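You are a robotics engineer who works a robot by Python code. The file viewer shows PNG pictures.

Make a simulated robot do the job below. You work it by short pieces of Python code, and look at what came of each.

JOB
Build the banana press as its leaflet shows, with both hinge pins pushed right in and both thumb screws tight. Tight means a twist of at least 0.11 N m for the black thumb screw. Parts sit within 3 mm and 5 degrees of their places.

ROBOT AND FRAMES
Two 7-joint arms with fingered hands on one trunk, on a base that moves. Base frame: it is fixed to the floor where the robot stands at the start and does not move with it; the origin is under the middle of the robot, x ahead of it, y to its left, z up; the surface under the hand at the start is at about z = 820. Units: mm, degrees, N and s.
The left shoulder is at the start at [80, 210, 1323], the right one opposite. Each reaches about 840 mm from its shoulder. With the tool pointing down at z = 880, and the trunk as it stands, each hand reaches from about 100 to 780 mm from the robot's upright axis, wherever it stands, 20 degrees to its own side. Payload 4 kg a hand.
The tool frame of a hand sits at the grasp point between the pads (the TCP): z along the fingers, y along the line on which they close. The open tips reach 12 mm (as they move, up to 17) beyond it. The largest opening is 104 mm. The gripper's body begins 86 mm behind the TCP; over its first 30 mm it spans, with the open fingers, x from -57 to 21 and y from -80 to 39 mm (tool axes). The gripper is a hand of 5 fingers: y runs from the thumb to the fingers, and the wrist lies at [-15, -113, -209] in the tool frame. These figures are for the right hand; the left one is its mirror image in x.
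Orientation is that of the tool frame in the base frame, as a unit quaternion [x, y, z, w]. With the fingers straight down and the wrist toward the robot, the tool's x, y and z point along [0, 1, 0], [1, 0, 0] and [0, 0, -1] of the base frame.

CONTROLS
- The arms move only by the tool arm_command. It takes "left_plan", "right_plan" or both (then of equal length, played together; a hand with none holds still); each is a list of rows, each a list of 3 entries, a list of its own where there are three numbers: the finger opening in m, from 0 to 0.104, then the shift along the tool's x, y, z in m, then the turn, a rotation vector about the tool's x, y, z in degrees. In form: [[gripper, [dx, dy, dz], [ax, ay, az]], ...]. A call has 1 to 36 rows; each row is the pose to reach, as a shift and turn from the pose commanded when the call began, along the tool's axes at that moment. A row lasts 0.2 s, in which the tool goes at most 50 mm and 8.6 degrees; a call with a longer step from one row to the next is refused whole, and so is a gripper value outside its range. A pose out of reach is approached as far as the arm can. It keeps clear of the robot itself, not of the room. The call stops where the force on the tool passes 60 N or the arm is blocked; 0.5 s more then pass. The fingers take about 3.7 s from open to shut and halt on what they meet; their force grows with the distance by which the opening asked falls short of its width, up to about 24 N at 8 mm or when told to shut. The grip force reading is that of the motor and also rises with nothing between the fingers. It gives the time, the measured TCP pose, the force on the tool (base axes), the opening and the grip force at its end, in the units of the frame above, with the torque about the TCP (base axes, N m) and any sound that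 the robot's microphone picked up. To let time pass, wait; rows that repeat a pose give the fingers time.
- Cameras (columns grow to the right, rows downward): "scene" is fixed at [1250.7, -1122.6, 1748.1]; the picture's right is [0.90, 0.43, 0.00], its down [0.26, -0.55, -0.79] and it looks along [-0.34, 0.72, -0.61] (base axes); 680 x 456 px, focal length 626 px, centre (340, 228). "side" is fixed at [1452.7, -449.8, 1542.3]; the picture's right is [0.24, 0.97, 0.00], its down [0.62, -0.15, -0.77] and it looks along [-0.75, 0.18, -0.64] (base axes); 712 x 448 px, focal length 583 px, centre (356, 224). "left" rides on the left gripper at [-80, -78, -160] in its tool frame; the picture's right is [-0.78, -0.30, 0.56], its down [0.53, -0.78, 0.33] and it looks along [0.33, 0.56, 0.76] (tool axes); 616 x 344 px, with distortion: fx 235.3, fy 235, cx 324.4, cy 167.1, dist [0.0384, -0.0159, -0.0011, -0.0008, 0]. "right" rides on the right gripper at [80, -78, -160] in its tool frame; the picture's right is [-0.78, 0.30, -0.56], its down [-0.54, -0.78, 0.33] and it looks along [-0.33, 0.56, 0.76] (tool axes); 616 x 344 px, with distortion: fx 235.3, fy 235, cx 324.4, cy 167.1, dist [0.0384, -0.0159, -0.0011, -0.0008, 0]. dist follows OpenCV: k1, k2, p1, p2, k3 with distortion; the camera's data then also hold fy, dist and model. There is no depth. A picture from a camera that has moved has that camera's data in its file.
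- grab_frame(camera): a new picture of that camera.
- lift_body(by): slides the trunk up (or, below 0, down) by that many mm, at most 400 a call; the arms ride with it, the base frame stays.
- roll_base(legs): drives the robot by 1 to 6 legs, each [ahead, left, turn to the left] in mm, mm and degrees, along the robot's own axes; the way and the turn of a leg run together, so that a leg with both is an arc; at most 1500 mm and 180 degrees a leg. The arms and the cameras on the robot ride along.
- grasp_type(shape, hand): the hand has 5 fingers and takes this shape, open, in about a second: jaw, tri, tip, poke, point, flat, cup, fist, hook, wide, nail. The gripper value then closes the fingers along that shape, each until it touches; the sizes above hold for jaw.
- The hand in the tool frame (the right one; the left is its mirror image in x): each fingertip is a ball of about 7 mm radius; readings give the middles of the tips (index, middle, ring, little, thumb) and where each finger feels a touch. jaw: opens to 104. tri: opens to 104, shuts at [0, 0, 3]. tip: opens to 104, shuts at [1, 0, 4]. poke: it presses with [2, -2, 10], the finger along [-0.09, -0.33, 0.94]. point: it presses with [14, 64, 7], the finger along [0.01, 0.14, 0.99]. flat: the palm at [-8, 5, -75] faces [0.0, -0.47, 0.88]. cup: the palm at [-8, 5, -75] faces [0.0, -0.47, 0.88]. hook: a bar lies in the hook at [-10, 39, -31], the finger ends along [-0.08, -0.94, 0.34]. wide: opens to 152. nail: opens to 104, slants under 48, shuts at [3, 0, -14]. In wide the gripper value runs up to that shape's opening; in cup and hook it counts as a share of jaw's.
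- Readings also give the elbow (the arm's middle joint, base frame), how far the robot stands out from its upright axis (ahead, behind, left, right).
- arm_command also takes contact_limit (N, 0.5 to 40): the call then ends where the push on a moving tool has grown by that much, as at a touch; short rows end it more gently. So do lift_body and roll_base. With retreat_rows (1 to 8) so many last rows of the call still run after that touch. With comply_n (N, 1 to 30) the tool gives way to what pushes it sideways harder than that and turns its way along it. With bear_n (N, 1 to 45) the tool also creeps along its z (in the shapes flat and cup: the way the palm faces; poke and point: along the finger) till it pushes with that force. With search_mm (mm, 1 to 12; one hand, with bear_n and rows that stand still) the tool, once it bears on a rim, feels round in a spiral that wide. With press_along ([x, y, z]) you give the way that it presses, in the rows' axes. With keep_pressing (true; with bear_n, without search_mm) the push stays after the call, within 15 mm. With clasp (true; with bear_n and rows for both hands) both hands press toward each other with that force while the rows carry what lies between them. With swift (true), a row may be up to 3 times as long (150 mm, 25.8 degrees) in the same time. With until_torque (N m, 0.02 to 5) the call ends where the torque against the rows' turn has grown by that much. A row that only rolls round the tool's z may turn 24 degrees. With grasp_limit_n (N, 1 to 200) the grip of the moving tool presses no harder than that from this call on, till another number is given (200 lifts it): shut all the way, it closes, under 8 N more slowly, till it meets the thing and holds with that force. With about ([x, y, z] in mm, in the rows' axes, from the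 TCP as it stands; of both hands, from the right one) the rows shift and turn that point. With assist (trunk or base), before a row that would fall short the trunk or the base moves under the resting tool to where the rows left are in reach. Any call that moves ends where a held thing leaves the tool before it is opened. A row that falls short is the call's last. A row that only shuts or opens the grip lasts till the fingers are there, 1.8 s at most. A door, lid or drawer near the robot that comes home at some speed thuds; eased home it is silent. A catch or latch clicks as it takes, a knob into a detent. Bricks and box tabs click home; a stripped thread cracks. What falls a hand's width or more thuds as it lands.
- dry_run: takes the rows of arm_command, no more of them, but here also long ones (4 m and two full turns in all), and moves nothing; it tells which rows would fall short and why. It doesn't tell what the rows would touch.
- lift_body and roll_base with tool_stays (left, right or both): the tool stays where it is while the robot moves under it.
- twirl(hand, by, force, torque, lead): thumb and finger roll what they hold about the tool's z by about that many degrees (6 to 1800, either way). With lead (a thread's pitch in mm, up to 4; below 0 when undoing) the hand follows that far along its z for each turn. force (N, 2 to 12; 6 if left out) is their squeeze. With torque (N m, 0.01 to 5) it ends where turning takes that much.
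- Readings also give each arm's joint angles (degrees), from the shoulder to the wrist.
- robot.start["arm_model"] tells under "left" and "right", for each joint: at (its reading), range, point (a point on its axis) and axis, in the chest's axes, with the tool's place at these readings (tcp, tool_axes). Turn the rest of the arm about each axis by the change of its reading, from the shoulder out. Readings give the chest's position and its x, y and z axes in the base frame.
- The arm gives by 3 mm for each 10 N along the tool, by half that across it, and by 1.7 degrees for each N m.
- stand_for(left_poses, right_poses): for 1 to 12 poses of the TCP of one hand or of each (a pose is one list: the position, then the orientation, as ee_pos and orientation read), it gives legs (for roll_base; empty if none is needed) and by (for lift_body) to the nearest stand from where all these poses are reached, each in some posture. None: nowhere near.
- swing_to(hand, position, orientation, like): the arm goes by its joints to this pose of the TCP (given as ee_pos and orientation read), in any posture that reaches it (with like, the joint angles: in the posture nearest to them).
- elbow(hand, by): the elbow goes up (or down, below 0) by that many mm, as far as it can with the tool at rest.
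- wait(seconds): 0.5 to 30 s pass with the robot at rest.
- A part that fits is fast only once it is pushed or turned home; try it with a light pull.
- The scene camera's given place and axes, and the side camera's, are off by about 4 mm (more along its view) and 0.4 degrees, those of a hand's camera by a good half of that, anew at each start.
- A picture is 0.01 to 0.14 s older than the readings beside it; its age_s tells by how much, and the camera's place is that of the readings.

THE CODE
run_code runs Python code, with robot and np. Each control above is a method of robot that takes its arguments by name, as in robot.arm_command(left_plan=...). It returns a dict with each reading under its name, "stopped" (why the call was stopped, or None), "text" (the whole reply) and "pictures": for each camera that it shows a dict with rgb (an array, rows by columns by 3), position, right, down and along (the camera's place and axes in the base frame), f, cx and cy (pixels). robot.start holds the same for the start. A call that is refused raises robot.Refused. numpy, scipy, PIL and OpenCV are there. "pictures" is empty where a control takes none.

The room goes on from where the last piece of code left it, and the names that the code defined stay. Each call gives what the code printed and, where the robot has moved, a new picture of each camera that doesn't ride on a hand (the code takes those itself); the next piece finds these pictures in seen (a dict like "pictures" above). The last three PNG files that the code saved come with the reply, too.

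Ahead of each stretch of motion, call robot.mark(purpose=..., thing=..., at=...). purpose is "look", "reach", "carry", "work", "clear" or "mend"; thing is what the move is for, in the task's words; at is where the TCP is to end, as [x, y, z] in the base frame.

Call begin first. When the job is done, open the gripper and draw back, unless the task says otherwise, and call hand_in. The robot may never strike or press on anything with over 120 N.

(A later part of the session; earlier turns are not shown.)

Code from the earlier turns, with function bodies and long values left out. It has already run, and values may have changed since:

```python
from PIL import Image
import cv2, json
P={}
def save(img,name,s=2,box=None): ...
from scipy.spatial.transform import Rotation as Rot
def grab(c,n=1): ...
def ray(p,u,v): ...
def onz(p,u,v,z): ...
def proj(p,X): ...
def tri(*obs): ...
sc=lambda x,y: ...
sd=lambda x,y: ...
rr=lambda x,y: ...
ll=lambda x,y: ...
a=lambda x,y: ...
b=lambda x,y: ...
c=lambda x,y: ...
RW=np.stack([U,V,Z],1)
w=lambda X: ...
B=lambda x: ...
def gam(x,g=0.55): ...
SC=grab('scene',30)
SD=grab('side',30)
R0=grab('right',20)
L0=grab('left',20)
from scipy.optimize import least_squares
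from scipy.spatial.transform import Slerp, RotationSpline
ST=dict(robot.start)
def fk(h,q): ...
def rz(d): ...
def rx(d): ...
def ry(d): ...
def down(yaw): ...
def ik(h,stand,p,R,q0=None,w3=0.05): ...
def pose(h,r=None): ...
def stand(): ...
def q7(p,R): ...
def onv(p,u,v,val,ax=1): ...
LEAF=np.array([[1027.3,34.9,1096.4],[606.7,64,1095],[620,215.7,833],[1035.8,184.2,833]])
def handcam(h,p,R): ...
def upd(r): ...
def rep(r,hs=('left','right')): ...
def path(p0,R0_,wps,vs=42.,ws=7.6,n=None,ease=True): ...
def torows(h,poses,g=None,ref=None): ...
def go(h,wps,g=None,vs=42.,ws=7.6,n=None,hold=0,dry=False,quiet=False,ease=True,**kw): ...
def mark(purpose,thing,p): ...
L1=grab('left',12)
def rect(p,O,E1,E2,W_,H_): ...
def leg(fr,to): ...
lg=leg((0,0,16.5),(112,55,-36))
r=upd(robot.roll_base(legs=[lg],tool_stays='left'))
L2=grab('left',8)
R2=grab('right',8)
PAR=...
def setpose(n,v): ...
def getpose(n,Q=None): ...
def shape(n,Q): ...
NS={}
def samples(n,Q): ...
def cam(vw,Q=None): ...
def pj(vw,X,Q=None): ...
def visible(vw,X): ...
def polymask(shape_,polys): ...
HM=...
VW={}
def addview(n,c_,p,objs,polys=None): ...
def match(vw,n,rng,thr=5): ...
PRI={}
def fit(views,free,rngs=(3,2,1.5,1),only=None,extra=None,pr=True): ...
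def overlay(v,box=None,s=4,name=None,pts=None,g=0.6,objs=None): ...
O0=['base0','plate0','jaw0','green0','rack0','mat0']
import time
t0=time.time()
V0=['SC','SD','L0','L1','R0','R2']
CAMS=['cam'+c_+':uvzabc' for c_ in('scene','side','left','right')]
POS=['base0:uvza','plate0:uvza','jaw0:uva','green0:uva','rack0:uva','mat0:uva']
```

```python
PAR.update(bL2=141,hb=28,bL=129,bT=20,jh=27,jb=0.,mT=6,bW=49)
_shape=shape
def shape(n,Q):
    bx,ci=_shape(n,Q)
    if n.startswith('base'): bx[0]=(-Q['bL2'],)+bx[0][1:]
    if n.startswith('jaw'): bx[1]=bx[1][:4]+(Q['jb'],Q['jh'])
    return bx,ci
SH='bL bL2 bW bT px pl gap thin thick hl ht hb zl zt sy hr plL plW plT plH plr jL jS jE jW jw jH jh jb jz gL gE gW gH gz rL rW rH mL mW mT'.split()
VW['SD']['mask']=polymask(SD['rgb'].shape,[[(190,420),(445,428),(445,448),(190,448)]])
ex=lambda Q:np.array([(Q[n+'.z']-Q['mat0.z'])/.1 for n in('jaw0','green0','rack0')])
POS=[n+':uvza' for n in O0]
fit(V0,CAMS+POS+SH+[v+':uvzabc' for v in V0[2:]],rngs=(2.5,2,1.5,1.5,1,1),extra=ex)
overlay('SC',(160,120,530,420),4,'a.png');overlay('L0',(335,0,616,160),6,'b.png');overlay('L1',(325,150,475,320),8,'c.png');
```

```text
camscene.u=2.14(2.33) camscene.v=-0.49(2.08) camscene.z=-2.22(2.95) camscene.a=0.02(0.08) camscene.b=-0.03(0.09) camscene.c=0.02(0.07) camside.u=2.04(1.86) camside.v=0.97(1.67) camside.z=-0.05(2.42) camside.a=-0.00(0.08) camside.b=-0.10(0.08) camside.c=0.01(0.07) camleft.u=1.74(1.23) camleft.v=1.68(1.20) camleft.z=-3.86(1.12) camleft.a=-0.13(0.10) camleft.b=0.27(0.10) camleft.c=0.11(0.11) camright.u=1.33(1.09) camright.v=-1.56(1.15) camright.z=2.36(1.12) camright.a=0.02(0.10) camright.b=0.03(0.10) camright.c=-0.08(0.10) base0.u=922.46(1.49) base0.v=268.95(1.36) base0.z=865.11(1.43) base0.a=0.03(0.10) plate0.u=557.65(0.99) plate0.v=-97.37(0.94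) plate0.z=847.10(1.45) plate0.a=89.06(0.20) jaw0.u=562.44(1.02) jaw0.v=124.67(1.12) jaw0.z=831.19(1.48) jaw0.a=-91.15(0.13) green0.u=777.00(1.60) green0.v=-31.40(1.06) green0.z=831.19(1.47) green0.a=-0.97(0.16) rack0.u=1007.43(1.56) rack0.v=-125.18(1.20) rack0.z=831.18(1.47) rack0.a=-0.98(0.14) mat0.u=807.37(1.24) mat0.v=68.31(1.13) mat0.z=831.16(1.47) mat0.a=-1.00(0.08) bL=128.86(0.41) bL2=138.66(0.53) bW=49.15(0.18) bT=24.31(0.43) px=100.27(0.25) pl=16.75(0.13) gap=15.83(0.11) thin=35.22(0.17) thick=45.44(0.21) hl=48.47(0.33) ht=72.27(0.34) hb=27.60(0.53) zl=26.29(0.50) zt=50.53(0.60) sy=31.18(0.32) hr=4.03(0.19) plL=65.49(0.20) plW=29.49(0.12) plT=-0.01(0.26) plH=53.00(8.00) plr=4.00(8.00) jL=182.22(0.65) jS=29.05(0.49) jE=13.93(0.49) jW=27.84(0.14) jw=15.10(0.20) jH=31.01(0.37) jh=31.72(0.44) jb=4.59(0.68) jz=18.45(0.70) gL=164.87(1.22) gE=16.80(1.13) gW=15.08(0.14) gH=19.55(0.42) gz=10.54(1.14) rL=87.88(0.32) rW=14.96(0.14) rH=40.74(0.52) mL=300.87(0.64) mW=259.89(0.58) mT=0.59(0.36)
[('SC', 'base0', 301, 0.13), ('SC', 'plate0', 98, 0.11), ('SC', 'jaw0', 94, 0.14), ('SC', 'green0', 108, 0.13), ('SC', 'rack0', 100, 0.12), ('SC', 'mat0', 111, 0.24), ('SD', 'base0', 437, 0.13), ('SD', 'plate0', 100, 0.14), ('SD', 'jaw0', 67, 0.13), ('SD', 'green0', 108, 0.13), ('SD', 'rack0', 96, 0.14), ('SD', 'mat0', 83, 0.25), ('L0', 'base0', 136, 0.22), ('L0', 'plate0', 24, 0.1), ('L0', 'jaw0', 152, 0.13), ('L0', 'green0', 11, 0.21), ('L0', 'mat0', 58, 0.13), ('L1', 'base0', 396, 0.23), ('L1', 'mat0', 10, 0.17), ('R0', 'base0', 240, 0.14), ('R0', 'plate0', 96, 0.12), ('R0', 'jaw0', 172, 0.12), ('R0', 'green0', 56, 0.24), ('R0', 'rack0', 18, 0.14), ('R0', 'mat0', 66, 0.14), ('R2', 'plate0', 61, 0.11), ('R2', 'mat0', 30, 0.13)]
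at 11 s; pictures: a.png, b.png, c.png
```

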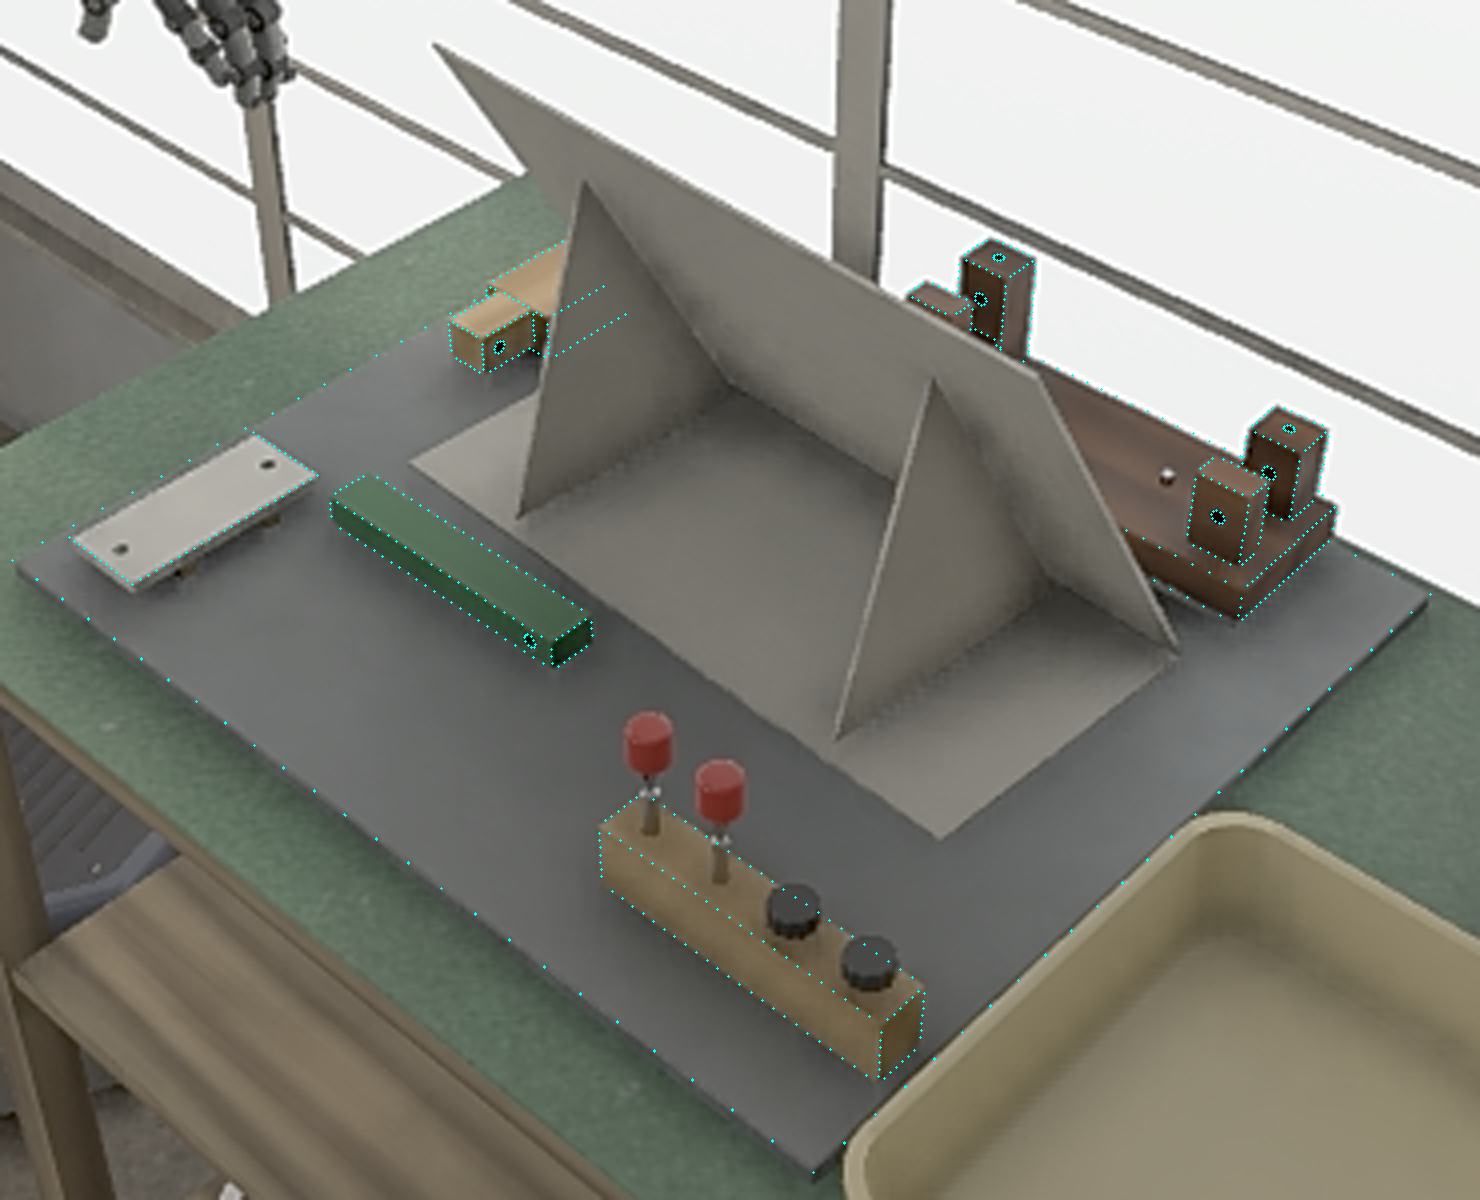

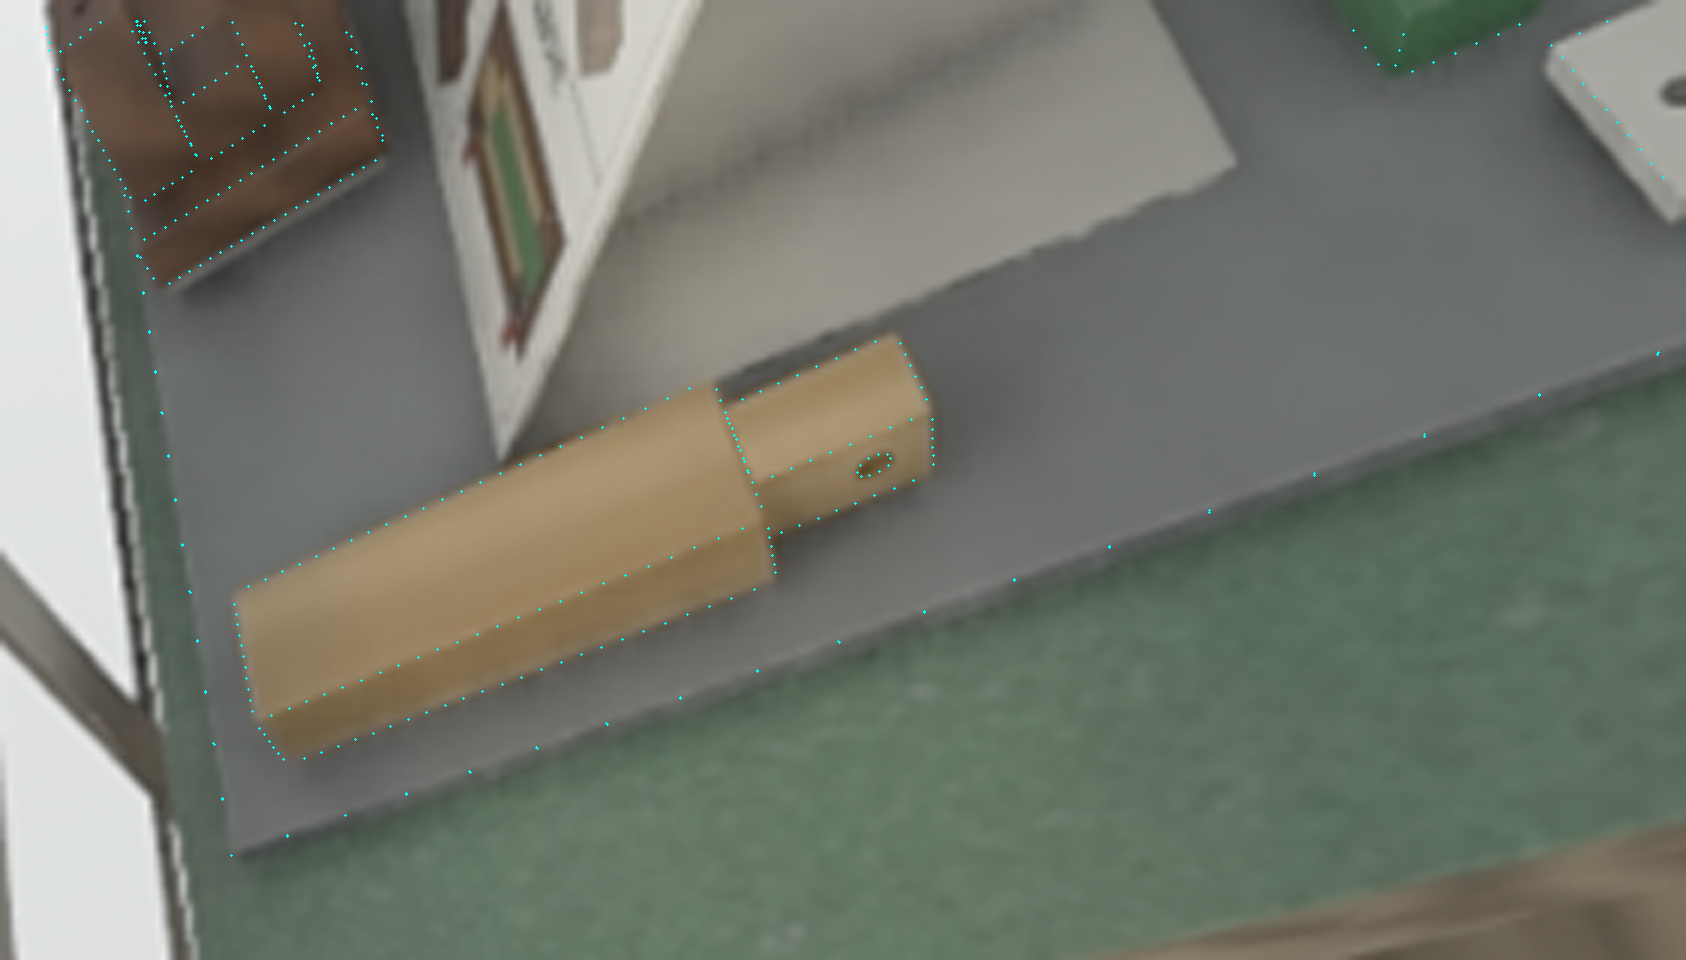

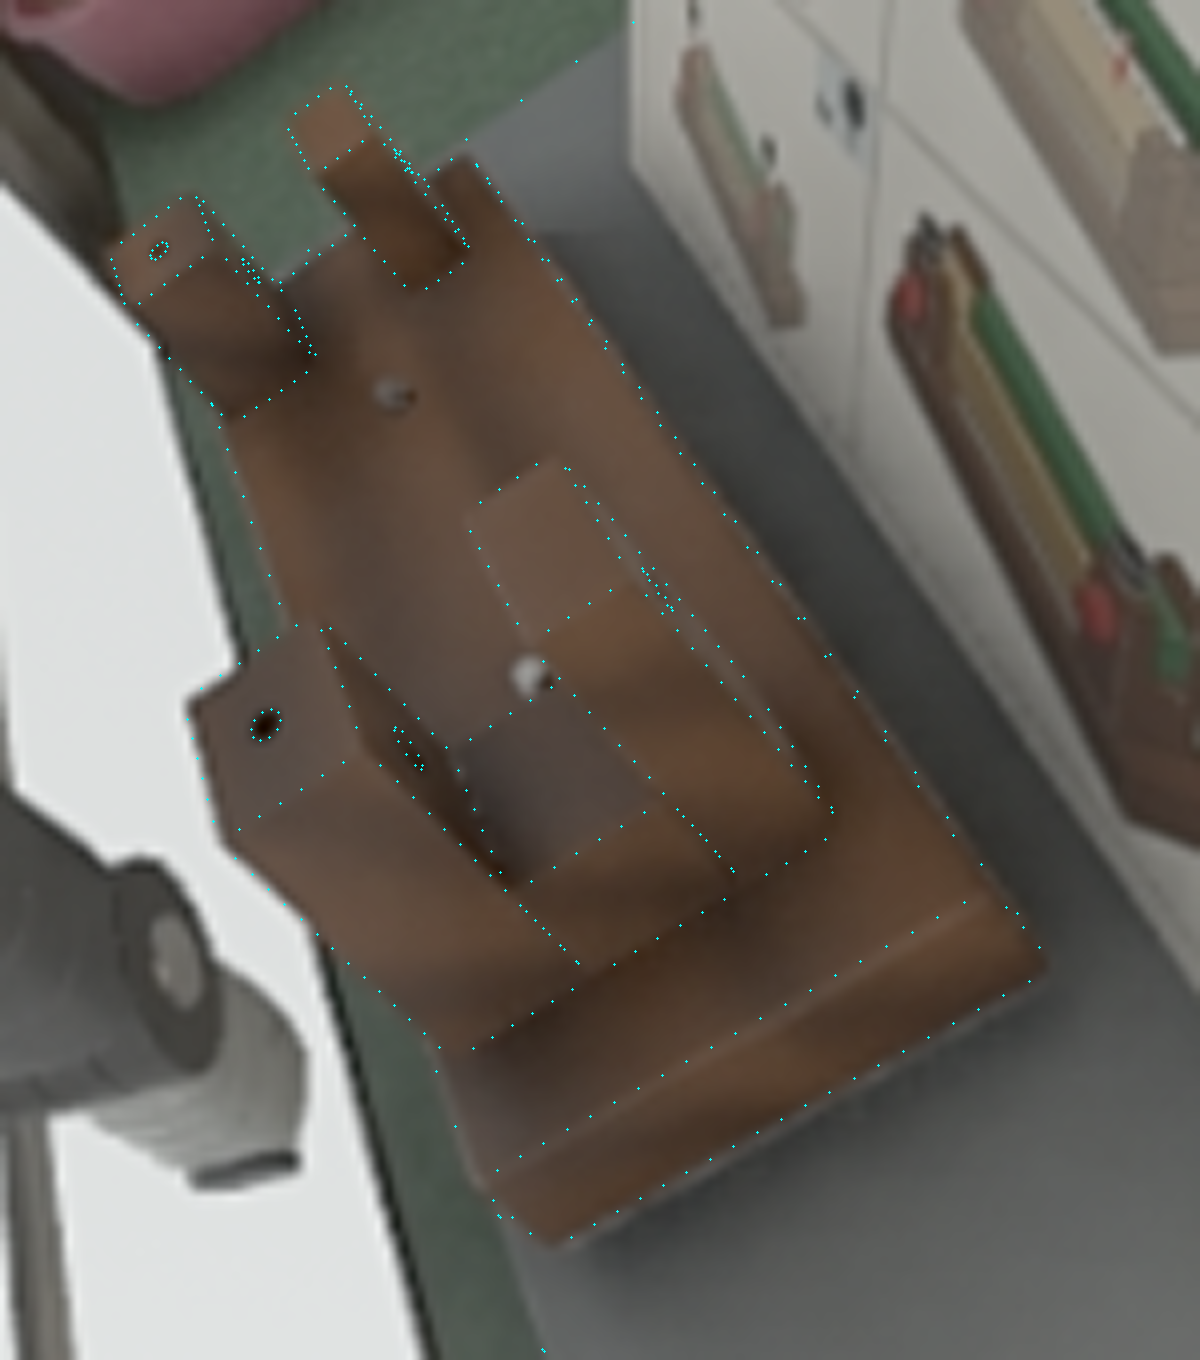

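```python
PAR.update(plT=8,mT=10,plW=28,plL=66);PRI.update(plT=(8,.2),mT=(10,.3))
fit(V0,CAMS+POS+SH+[v+':uvzabc' for v in V0[2:]],rngs=(1.5,1,1),extra=ex)
def leafdist(X):
    X=np.atleast_2d(X);e1=LEAF[1]-LEAF[0];e2=LEAF[3]-LEAF[0];H=X-LEAF[0]
    a1=np.clip(H@e1/(e1@e1),0,1);a2=np.clip(H@e2/(e2@e2),0,1)
    return np.linalg.norm(H-a1[:,None]*e1-a2[:,None]*e2,axis=1)
def handpts(h,p,R,op=104):
    s=1 if h=='right' else -1;o=op/2+7
    L_=[([80,-78,-160],25),([-15,-113,-209],50),([-15,-75,-160],42),([-15,-45,-120],40),([-18,0,-95],38),([5,30,-80],18),([-42,25,-80],18),([8,o*.5+28,-42],12),([-45,o*.5+25,-50],12),([6,o,3],8),([-28,o,0],8),([-43,o,-17],8),([0,-o,2],8),([0,-o*.5-26,-35],12),([0,-40,-75],20)]
    return np.array([R@(np.array(x)*[s,1,1])+p for x,_ in L_]),np.array([r_ for _,r_ in L_])
def check(h,poses,st=None,op=104,q=None):
    q=ST[h+'_joint angles'] if q is None else q
    for p,R in poses:
        q,e,J=ik(h,st or stand(),p,R,q);X,rad=handpts(h,np.array(p,float),R,op)
        A=np.vstack([np.linspace(J[0],J[1],6),np.linspace(J[1],J[2],7)[1:-1]]);ra=np.array([60,45,45,45,45,62,42,38,38,38,38])
        print(np.round(p),q,e,'elb',J[1],'leaf hand/arm',(leafdist(X)-rad).min().round(),(leafdist(A)-ra).min().round(),'maxv',(X[:,1]+rad).max().round(),'minz',(X[:,2]-rad).min().round(),(A[:,2]-ra).min().round())
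    return q
Rg=ry(-15)@down(90)
wp=[((830,258,1045),Slerp([0,1],Rot.from_matrix([pose('left')[1],Rg]))(.6).as_matrix()),((912,269,990),Rg)]
q=check('left',path(*pose('left'),wp),op=130)
s_=stand();check('left',[((912,269,856),Rg)],st=s_[:3]+(s_[3]-75,),op=116,q=q)
go('left',wp,dry=True)
```

```text
camscene.u=1.87(2.35) camscene.v=-0.63(2.10) camscene.z=-1.73(2.95) camscene.a=-0.02(0.08) camscene.b=-0.03(0.09) camscene.c=0.02(0.08) camside.u=2.12(1.88) camside.v=0.92(1.69) camside.z=0.59(2.43) camside.a=-0.03(0.08) camside.b=-0.10(0.08) camside.c=0.02(0.07) camleft.u=1.77(1.23) camleft.v=1.34(1.20) camleft.z=-3.94(1.12) camleft.a=-0.11(0.10) camleft.b=0.27(0.10) camleft.c=0.10(0.12) camright.u=1.28(1.11) camright.v=-1.26(1.16) camright.z=2.67(1.13) camright.a=0.04(0.10) camright.b=0.05(0.10) camright.c=-0.03(0.11) base0.u=922.25(1.50) base0.v=268.76(1.36) base0.z=865.57(1.44) base0.a=0.05(0.10) plate0.u=558.94(1.00) plate0.v=-97.61(0.95) plate0.z=847.32(1.46) plate0.a=88.97(0.20) jaw0.u=562.49(1.03) jaw0.v=124.61(1.14) jaw0.z=831.51(1.48) jaw0.a=-91.16(0.13) green0.u=776.61(1.62) green0.v=-31.38(1.06) green0.z=831.51(1.48) green0.a=-0.95(0.16) rack0.u=1007.18(1.57) rack0.v=-125.03(1.20) rack0.z=831.50(1.48) rack0.a=-0.95(0.14) mat0.u=807.27(1.25) mat0.v=68.25(1.15) mat0.z=831.49(1.48) mat0.a=-1.00(0.09) bL=128.66(0.41) bL2=138.46(0.52) bW=49.15(0.19) bT=24.48(0.43) px=100.21(0.25) pl=16.75(0.13) gap=15.82(0.11) thin=35.20(0.17) thick=45.40(0.21) hl=48.41(0.33) ht=72.17(0.34) hb=27.51(0.53) zl=26.17(0.50) zt=50.41(0.58) sy=31.15(0.32) hr=4.03(0.18) plL=65.42(0.22) plW=28.16(0.14) plT=7.93(0.17) plH=52.06(0.35) plr=3.68(0.23) jL=181.92(0.66) jS=28.91(0.51) jE=14.02(0.50) jW=27.80(0.14) jw=15.06(0.20) jH=31.09(0.38) jh=31.68(0.44) jb=4.61(0.68) jz=18.48(0.70) gL=164.52(1.24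) gE=17.12(1.15) gW=15.09(0.14) gH=19.41(0.42) gz=10.36(1.15) rL=87.84(0.32) rW=14.99(0.14) rH=40.51(0.54) mL=300.61(0.64) mW=259.61(0.59) mT=9.83(0.28)
[('SC', 'base0', 300, 0.13), ('SC', 'plate0', 128, 0.11), ('SC', 'jaw0', 94, 0.13), ('SC', 'green0', 108, 0.12), ('SC', 'rack0', 100, 0.12), ('SC', 'mat0', 101, 0.27), ('SD', 'base0', 439, 0.13), ('SD', 'plate0', 129, 0.13), ('SD', 'jaw0', 67, 0.13), ('SD', 'green0', 107, 0.14), ('SD', 'rack0', 96, 0.13), ('SD', 'mat0', 42, 0.22), ('L0', 'base0', 140, 0.22), ('L0', 'plate0', 24, 0.09), ('L0', 'jaw0', 152, 0.13), ('L0', 'green0', 11, 0.17), ('L0', 'mat0', 44, 0.14), ('L1', 'base0', 392, 0.24), ('L1', 'mat0', 7, 0.14), ('R0', 'base0', 240, 0.15), ('R0', 'plate0', 72, 0.13), ('R0', 'jaw0', 171, 0.12), ('R0', 'green0', 58, 0.14), ('R0', 'rack0', 19, 0.15), ('R0', 'mat0', 45, 0.18), ('R2', 'plate0', 39, 0.12), ('R2', 'mat0', 30, 0.53)]
[ 742.  269. 1060.] [ 44.   8.  22. 111.  34. -63. -35.] 0.0 elb [ 326.  171. 1025.] leaf hand/arm 131.0 196.0 maxv 354.0 minz 1014.0 963.0
[ 750.  267. 1059.] [ 43.   8.  18. 111.  27. -59. -25.] 0.0 elb [ 324.  171. 1024.] leaf hand/arm 121.0 186.0 maxv 337.0 minz 1015.0 962.0
[ 760.  264. 1058.] [ 41.   9.  15. 111.  16. -57. -11.] 0.0 elb [ 327.  172. 1025.] leaf hand/arm 112.0 171.0 maxv 332.0 minz 1016.0 963.0
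[ 771.  262. 1057.] [ 39.  10.  13. 110.   5. -57.   2.] 0.0 elb [ 335.  172. 1026.] leaf hand/arm 107.0 156.0 maxv 335.0 minz 1016.0 964.0
[ 782.  260. 1055.] [ 37.  13.  11. 107.  -6. -58.  14.] 0.0 elb [ 348.  172. 1027.] leaf hand/arm 104.0 140.0 maxv 338.0 minz 1016.0 965.0
[ 794.  259. 1053.] [ 35.  16.   9. 104. -15. -61.  26.] 0.0 elb [ 364.  170. 1030.] leaf hand/arm 103.0 123.0 maxv 341.0 minz 1017.0 968.0
[ 806.  258. 1051.] [ 33.  20.   8. 100. -23. -65.  36.] 0.0 elb [ 383.  168. 1035.] leaf hand/arm 97.0 106.0 maxv 344.0 minz 1017.0 973.0
[ 819.  258. 1048.] [ 32.  24.   7.  95. -29. -69.  45.] 0.0 elb [ 403.  165. 1042.] leaf hand/arm 91.0 93.0 maxv 347.0 minz 1017.0 980.0
[ 832.  258. 1044.] [ 31.  28.   6.  89. -33. -73.  53.] 0.0 elb [ 425.  161. 1051.] leaf hand/arm 87.0 81.0 maxv 349.0 minz 1017.0 989.0
[ 846.  259. 1039.] [ 30.  33.   6.  83. -37. -76.  61.] 0.0 elb [ 446.  158. 1062.] leaf hand/arm 83.0 70.0 maxv 350.0 minz 1015.0 1000.0
[ 860.  260. 1030.] [ 30.  38.   6.  74. -40. -79.  69.] 0.0 elb [ 468.  155. 1075.] leaf hand/arm 80.0 64.0 maxv 351.0 minz 1009.0 1013.0
[ 876.  262. 1019.] [ 30.  43.   6.  65. -42. -81.  77.] 0.0 elb [ 490.  153. 1092.] leaf hand/arm 77.0 59.0 maxv 351.0 minz 1002.0 1030.0
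[ 891.  265. 1007.] [ 30.  49.   6.  53. -43. -82.  86.] 0.0 elb [ 513.  152. 1113.] leaf hand/arm 74.0 61.0 maxv 351.0 minz 993.0 1051.0
[905. 267. 996.] [ 31.  55.   6.  42. -43. -82.  93.] 0.0 elb [ 533.  154. 1135.] leaf hand/arm 73.0 61.0 maxv 350.0 minz 982.0 1073.0
[912. 269. 990.] [ 32.  58.   6.  35. -43. -81.  97.] 0.0 elb [ 545.  156. 1151.] leaf hand/arm 72.0 62.0 maxv 349.0 minz 975.0 1089.0
[912 269 856] [ 33.  58.   5.  25. -43. -73. 105.] 0.0 elb [ 543.  160. 1073.] leaf hand/arm 13.0 30.0 maxv 342.0 minz 841.0 1011.0
15 rows every row is in reach
left fingertips at the last pose, as now bent (base frame): [[973.0, 53.0, 990.0], [958.0, 59.0, 985.0], [941.0, 65.0, 984.0], [922.0, 67.0, 999.0], [934.0, -57.0, 989.0]]
at 11 s; pictures: scene, side
```

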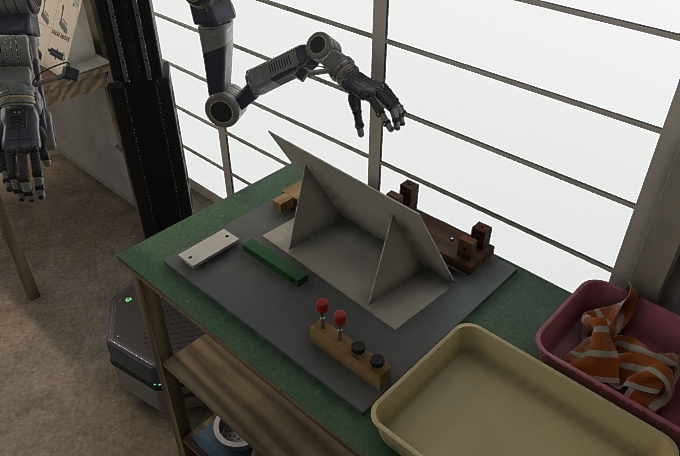

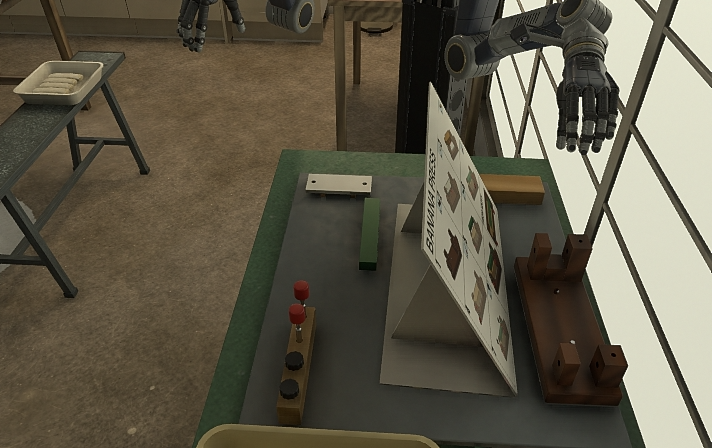

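```python
mark('reach','press base',(912,269,856))
upd(robot.grasp_type(shape='wide',hand='left'))
r=go('left',wp,g=116);print(ST['left_fingertips'])
addview('L3','left',grab('left',8),O0);overlay('L3',None,2.6,'a.png');
```

```text
stopped: None t 15.9
left [910.9 268.8 991.4] y [0.003 1.    0.004] z [ 0.26   0.003 -0.966] 
  F [-0.1  0.4  0.7] T [ 0.   -0.01 -0.02] open 117.1 gf 0.0 
  q [25.7, 59.0, 24.0, 37.3, -57.2, -78.1, 93.3] elb [ 541.9  131.1 1154.9]
  > left joints allow a turn about the tool's z of: [160.0, -20.0]
  stand [ 112.1   51.7  -35.8 1323.1]
[[-7.0, 64.2, -1.0], [11.9, 65.3, 0.8], [28.7, 64.7, -2.1], [43.7, 62.8, -23.1], [0.1, -65.0, -1.9]]
at 16 s; pictures: scene, side, a.png
```

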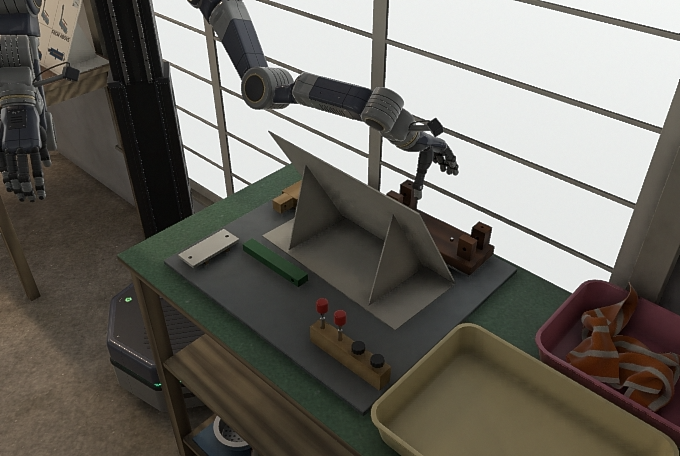

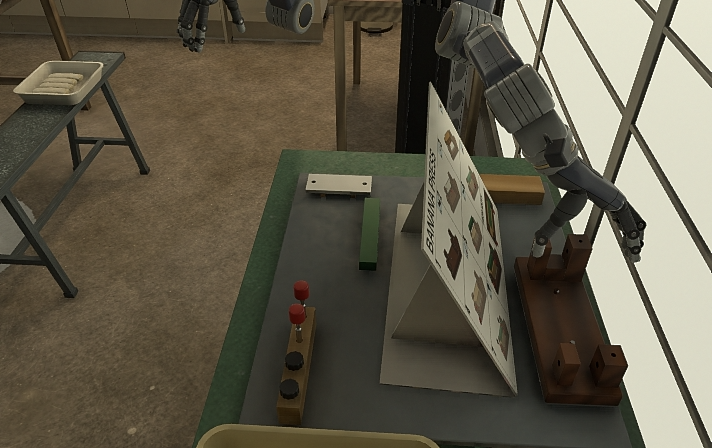

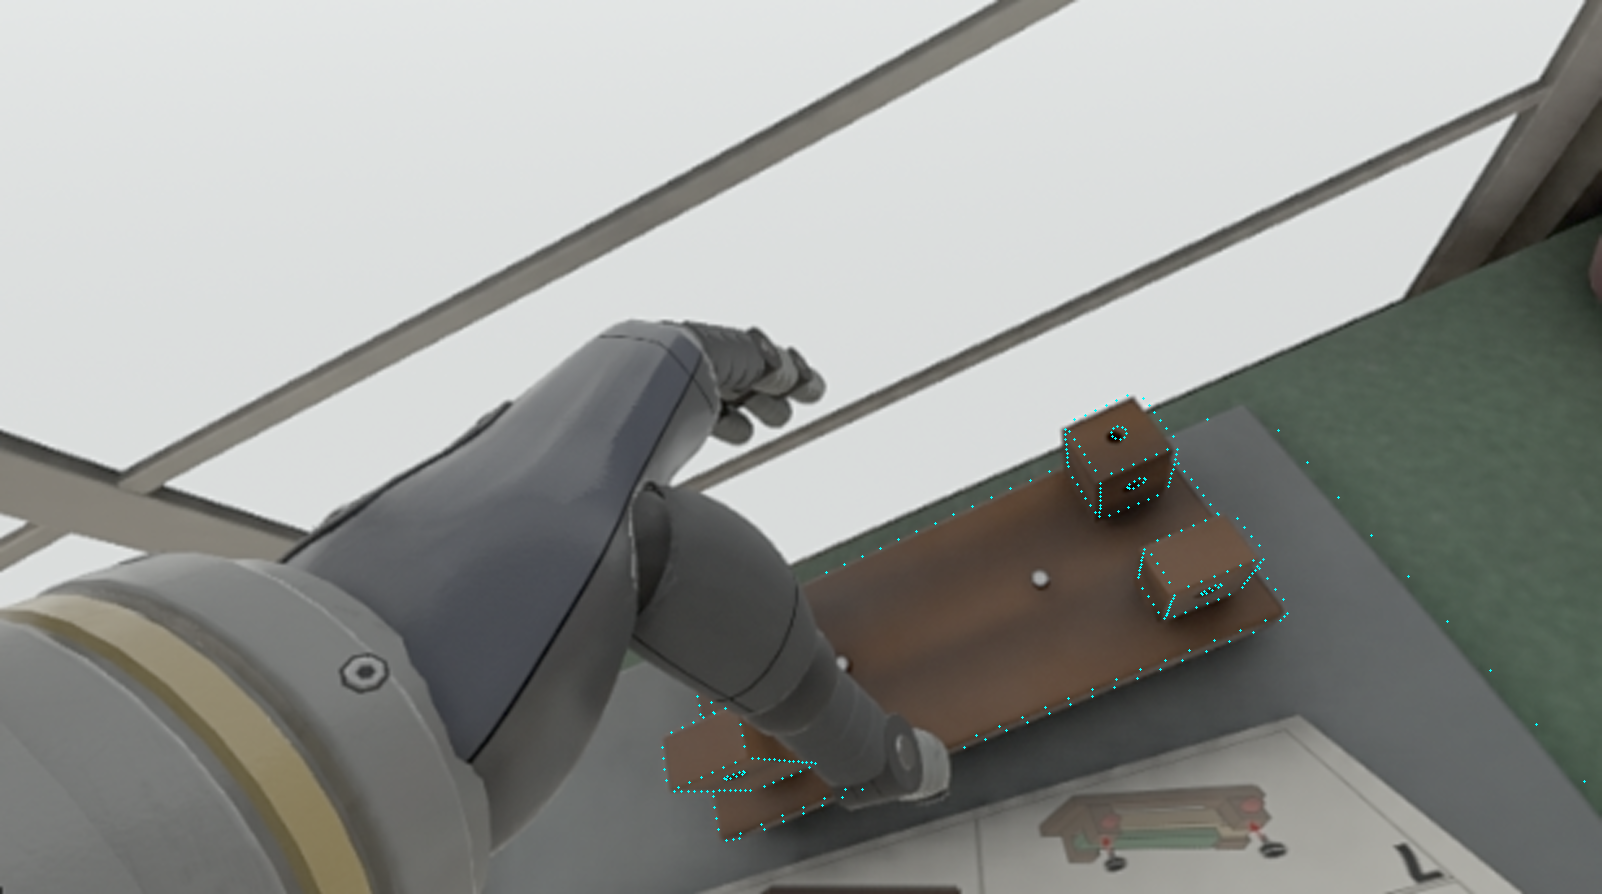

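```python
r=upd(robot.lift_body(by=-65));rep(r,('left',))
go('left',[((912,269,857),Rg)],dry=True)
r=go('left',[((912,269.5,885),Rg)],vs=20)
addview('L4','left',grab('left',8),O0);overlay('L4',None,2.6,'a.png');
```

```text
stopped: None t 17.3
left [912.4 270.  928.9] y [0.003 1.    0.004] z [ 0.26   0.003 -0.966] 
  F [ 0.3 -0.  -0.2] T [-0.   -0.02  0.  ] open 117.1 gf 0.1 
  q [25.5, 59.1, 24.3, 37.5, -57.4, -78.1, 93.2] elb [ 541.2  128.7 1090.4]
  stand [ 112.1   51.7  -35.8 1259.2]
2 rows every row is in reach
left fingertips at the last pose, as now bent (base frame): [[973.0, 59.0, 857.0], [958.0, 64.0, 851.0], [941.0, 69.0, 851.0], [922.0, 73.0, 866.0], [931.0, -63.0, 857.0]]
stopped: None t 18.4
left [911.9 268.8 883.8] y [-0.006  1.    -0.005] z [ 0.265 -0.003 -0.964] 
  F [ 0.3 -0.   0.3] T [ 0.02 -0.03 -0.01] open 117.1 gf 0.0 
  q [26.8, 57.7, 23.7, 30.8, -57.8, -73.2, 99.5] elb [ 537.8  129.9 1087.2]
  > left joints allow a turn about the tool's z of: [160.0, -10.0]
  stand [ 112.1   51.7  -35.8 1259.2]
at 18 s; pictures: scene, side, a.png
```

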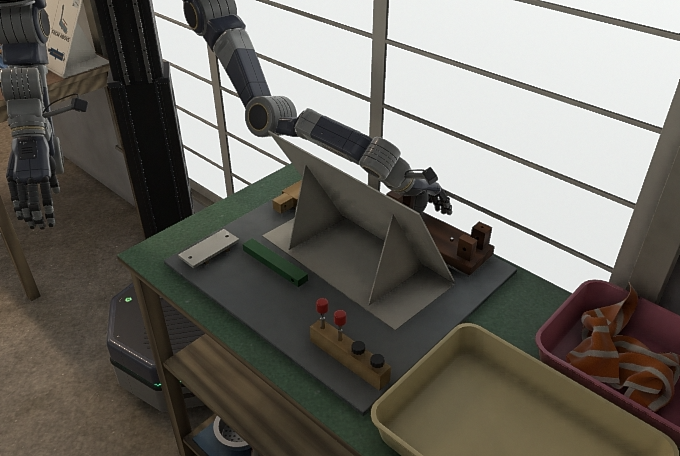

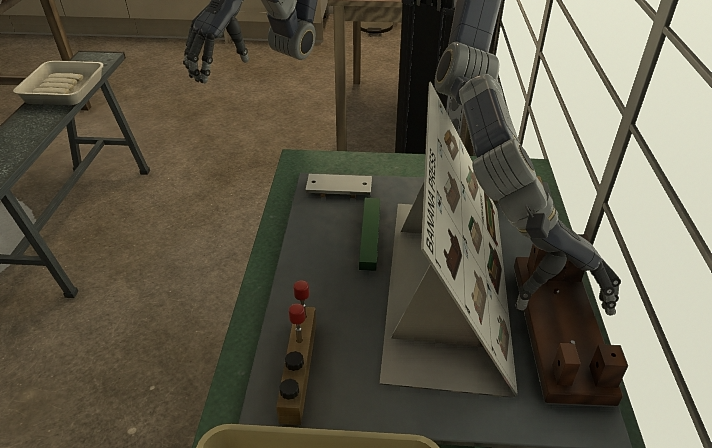

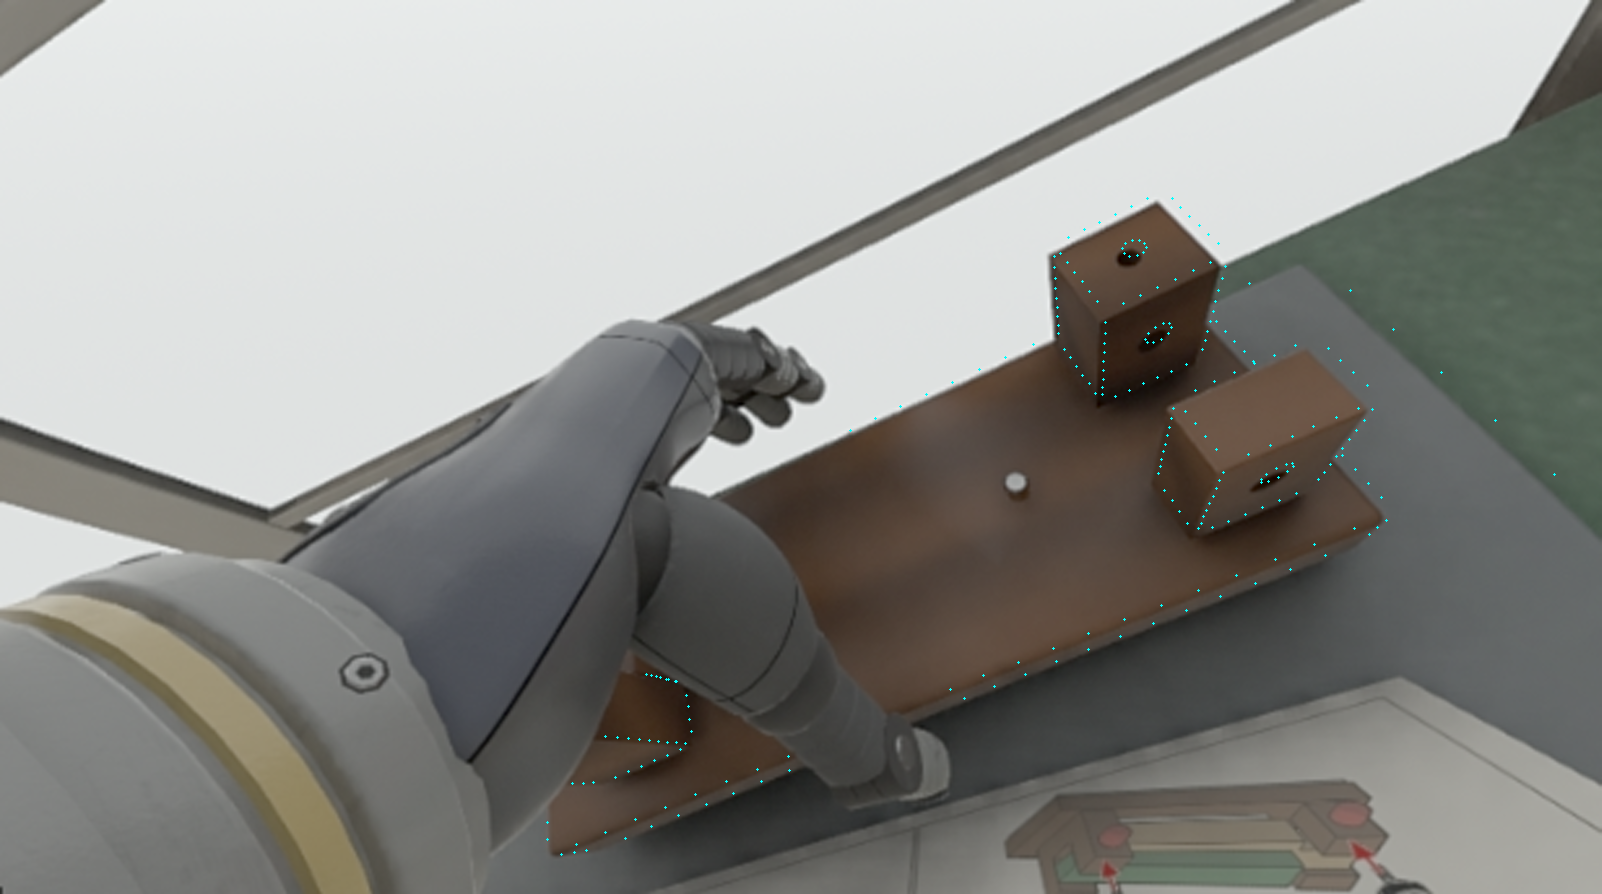

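```python
def mount(h,p,r=None):
    t,R=pose(h,r);Rb=RW@R
    return Rb.T@(p['position']-B(t)),Rb.T@np.stack([p['right'],p['down'],p['along']],1)
for h,p,r_ in[('left',P['left'],robot.start),('right',P['right'],robot.start),('left',VW['L4']['p'],ST),('right',grab('right'),ST)]:
    t,C=mount(h,p,r_);print(h,t.round(2),C.T.round(4).tolist())
print(robot.grab_frame(camera='left')['text'])
V0=['SC','SD','L0','L1','R0','R2','L3','L4']
PAR['mat0.z']-=3;PAR['mT']=6;PRI.pop('mT');PAR['mL']=298;PAR['mat0.u']-=1
ex=lambda Q:np.array([(Q[n+'.z']-Q['jaw0.z'])/.1 for n in('green0','rack0')])
fit(V0,CAMS+POS+SH+[v+':uvzabc' for v in V0[2:]],rngs=(3,2,1.5,1,1),extra=ex)
print({v:np.round([PAR[v+'.'+k] for k in 'uvzabc'],2).tolist() for v in V0[2:]})
overlay('L4',None,2.6,'a.png');overlay('SC',(160,120,530,420),4,'b.png');overlay('R2',(0,0,200,250),5,'c.png');
```

```text
left [ -81.6  -78.  -158.7] [[-0.7767, -0.2962, 0.5558], [0.5343, -0.7772, 0.3324], [0.3335, 0.5551, 0.762]]
right [  80.7   -78.65 -158.98] [[-0.7756, 0.2949, -0.5581], [-0.5348, -0.7767, 0.3328], [-0.3353, 0.5566, 0.7601]]
left [ -78.55  -78.9  -157.57] [[-0.7755, -0.2957, 0.5577], [0.5357, -0.7759, 0.3333], [0.3342, 0.5572, 0.7601]]
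right [  77.22  -77.16 -158.59] [[-0.7774, 0.2981, -0.554], [-0.5355, -0.7758, 0.3338], [-0.3303, 0.5561, 0.7626]]
taken
camscene.u=0.20(2.06) camscene.v=0.26(1.99) camscene.z=0.38(1.93) camscene.a=-0.01(0.06) camscene.b=0.00(0.08) camscene.c=0.03(0.07) camside.u=1.53(1.40) camside.v=0.91(1.47) camside.z=2.27(1.33) camside.a=-0.03(0.07) camside.b=-0.09(0.07) camside.c=0.02(0.06) camleft.u=2.42(0.93) camleft.v=0.44(0.79) camleft.z=-5.36(0.92) camleft.a=-0.07(0.08) camleft.b=0.22(0.08) camleft.c=-0.01(0.08) camright.u=1.03(1.03) camright.v=-0.88(1.04) camright.z=3.45(1.09) camright.a=-0.01(0.09) camright.b=0.03(0.10) camright.c=-0.02(0.10) base0.u=921.31(0.69) base0.v=268.22(0.55) base0.z=864.80(1.24) base0.a=0.05(0.07) plate0.u=558.63(0.74) plate0.v=-97.73(0.74) plate0.z=846.91(1.27) plate0.a=88.96(0.20) jaw0.u=562.03(0.61) jaw0.v=123.91(0.72) jaw0.z=831.45(1.28) jaw0.a=-91.13(0.12) green0.u=776.08(1.29) green0.v=-31.83(0.71) green0.z=831.45(1.28) green0.a=-1.00(0.15) rack0.u=1006.21(0.95) rack0.v=-125.46(0.83) rack0.z=831.45(1.28) rack0.a=-0.95(0.14) mat0.u=806.48(0.66) mat0.v=68.18(0.64) mat0.z=829.31(1.26) mat0.a=-0.98(0.07) bL=128.69(0.26) bL2=138.34(0.37) bW=49.27(0.13) bT=24.49(0.38) px=99.98(0.17) pl=16.81(0.07) gap=15.80(0.09) thin=35.15(0.11) thick=45.38(0.16) hl=48.19(0.25) ht=72.16(0.29) hb=27.55(0.52) zl=26.09(0.37) zt=50.38(0.56) sy=31.15(0.21) hr=4.20(0.15) plL=65.13(0.19) plW=28.08(0.13) plT=7.94(0.17) plH=51.82(0.32) plr=3.76(0.22) jL=182.06(0.56) jS=29.06(0.48) jE=13.84(0.48) jW=27.82(0.13) jw=15.07(0.19) jH=30.57(0.38) jh=31.18(0.46) jb=4.00(0.69) jz=17.92(0.69) gL=164.57(1.19) gE=17.20(1.13) gW=15.13(0.14) gH=18.99(0.43) gz=9.96(1.16) rL=87.73(0.29) rW=15.08(0.14) rH=39.91(0.54) mL=299.77(0.41) mW=259.97(0.36) mT=0.02(0.32)
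[('SC', 'base0', 302, 0.13), ('SC', 'plate0', 128, 0.13), ('SC', 'jaw0', 94, 0.14), ('SC', 'green0', 107, 0.12), ('SC', 'rack0', 101, 0.11), ('SC', 'mat0', 96, 0.12), ('SD', 'base0', 435, 0.14), ('SD', 'plate0', 129, 0.13), ('SD', 'jaw0', 67, 0.14), ('SD', 'green0', 107, 0.13), ('SD', 'rack0', 96, 0.13), ('SD', 'mat0', 76, 0.24), ('L0', 'base0', 139, 0.14), ('L0', 'plate0', 24, 0.12), ('L0', 'jaw0', 154, 0.13), ('L0', 'green0', 10, 0.25), ('L0', 'mat0', 58, 0.13), ('L1', 'base0', 398, 0.25), ('L1', 'mat0', 6, 0.23), ('R0', 'base0', 242, 0.24), ('R0', 'plate0', 70, 0.13), ('R0', 'jaw0', 170, 0.13), ('R0', 'green0', 59, 0.13), ('R0', 'rack0', 17, 0.12), ('R0', 'mat0', 55, 0.14), ('R2', 'plate0', 48, 0.24), ('R2', 'mat0', 30, 0.25), ('L3', 'base0', 260, 0.24), ('L3', 'mat0', 20, 0.22), ('L4', 'base0', 206, 0.14), ('L4', 'mat0', 12, 0.29)]
{'L0': [-0.08, 0.26, 0.02, 0.01, -0.02, -0.01], 'L1': [0.59, 0.29, 0.19, 0.0, 0.1, -0.03], 'R0': [0.04, -0.16, 0.23, 0.02, 0.01, -0.01], 'R2': [0.05, 0.08, 0.08, -0.02, -0.0, 0.01], 'L3': [-0.15, -0.15, -0.62, 0.0, -0.01, 0.02], 'L4': [-0.14, -0.36, -0.08, -0.03, -0.03, 0.01]}
at 18 s; pictures: a.png, b.png, c.png
```

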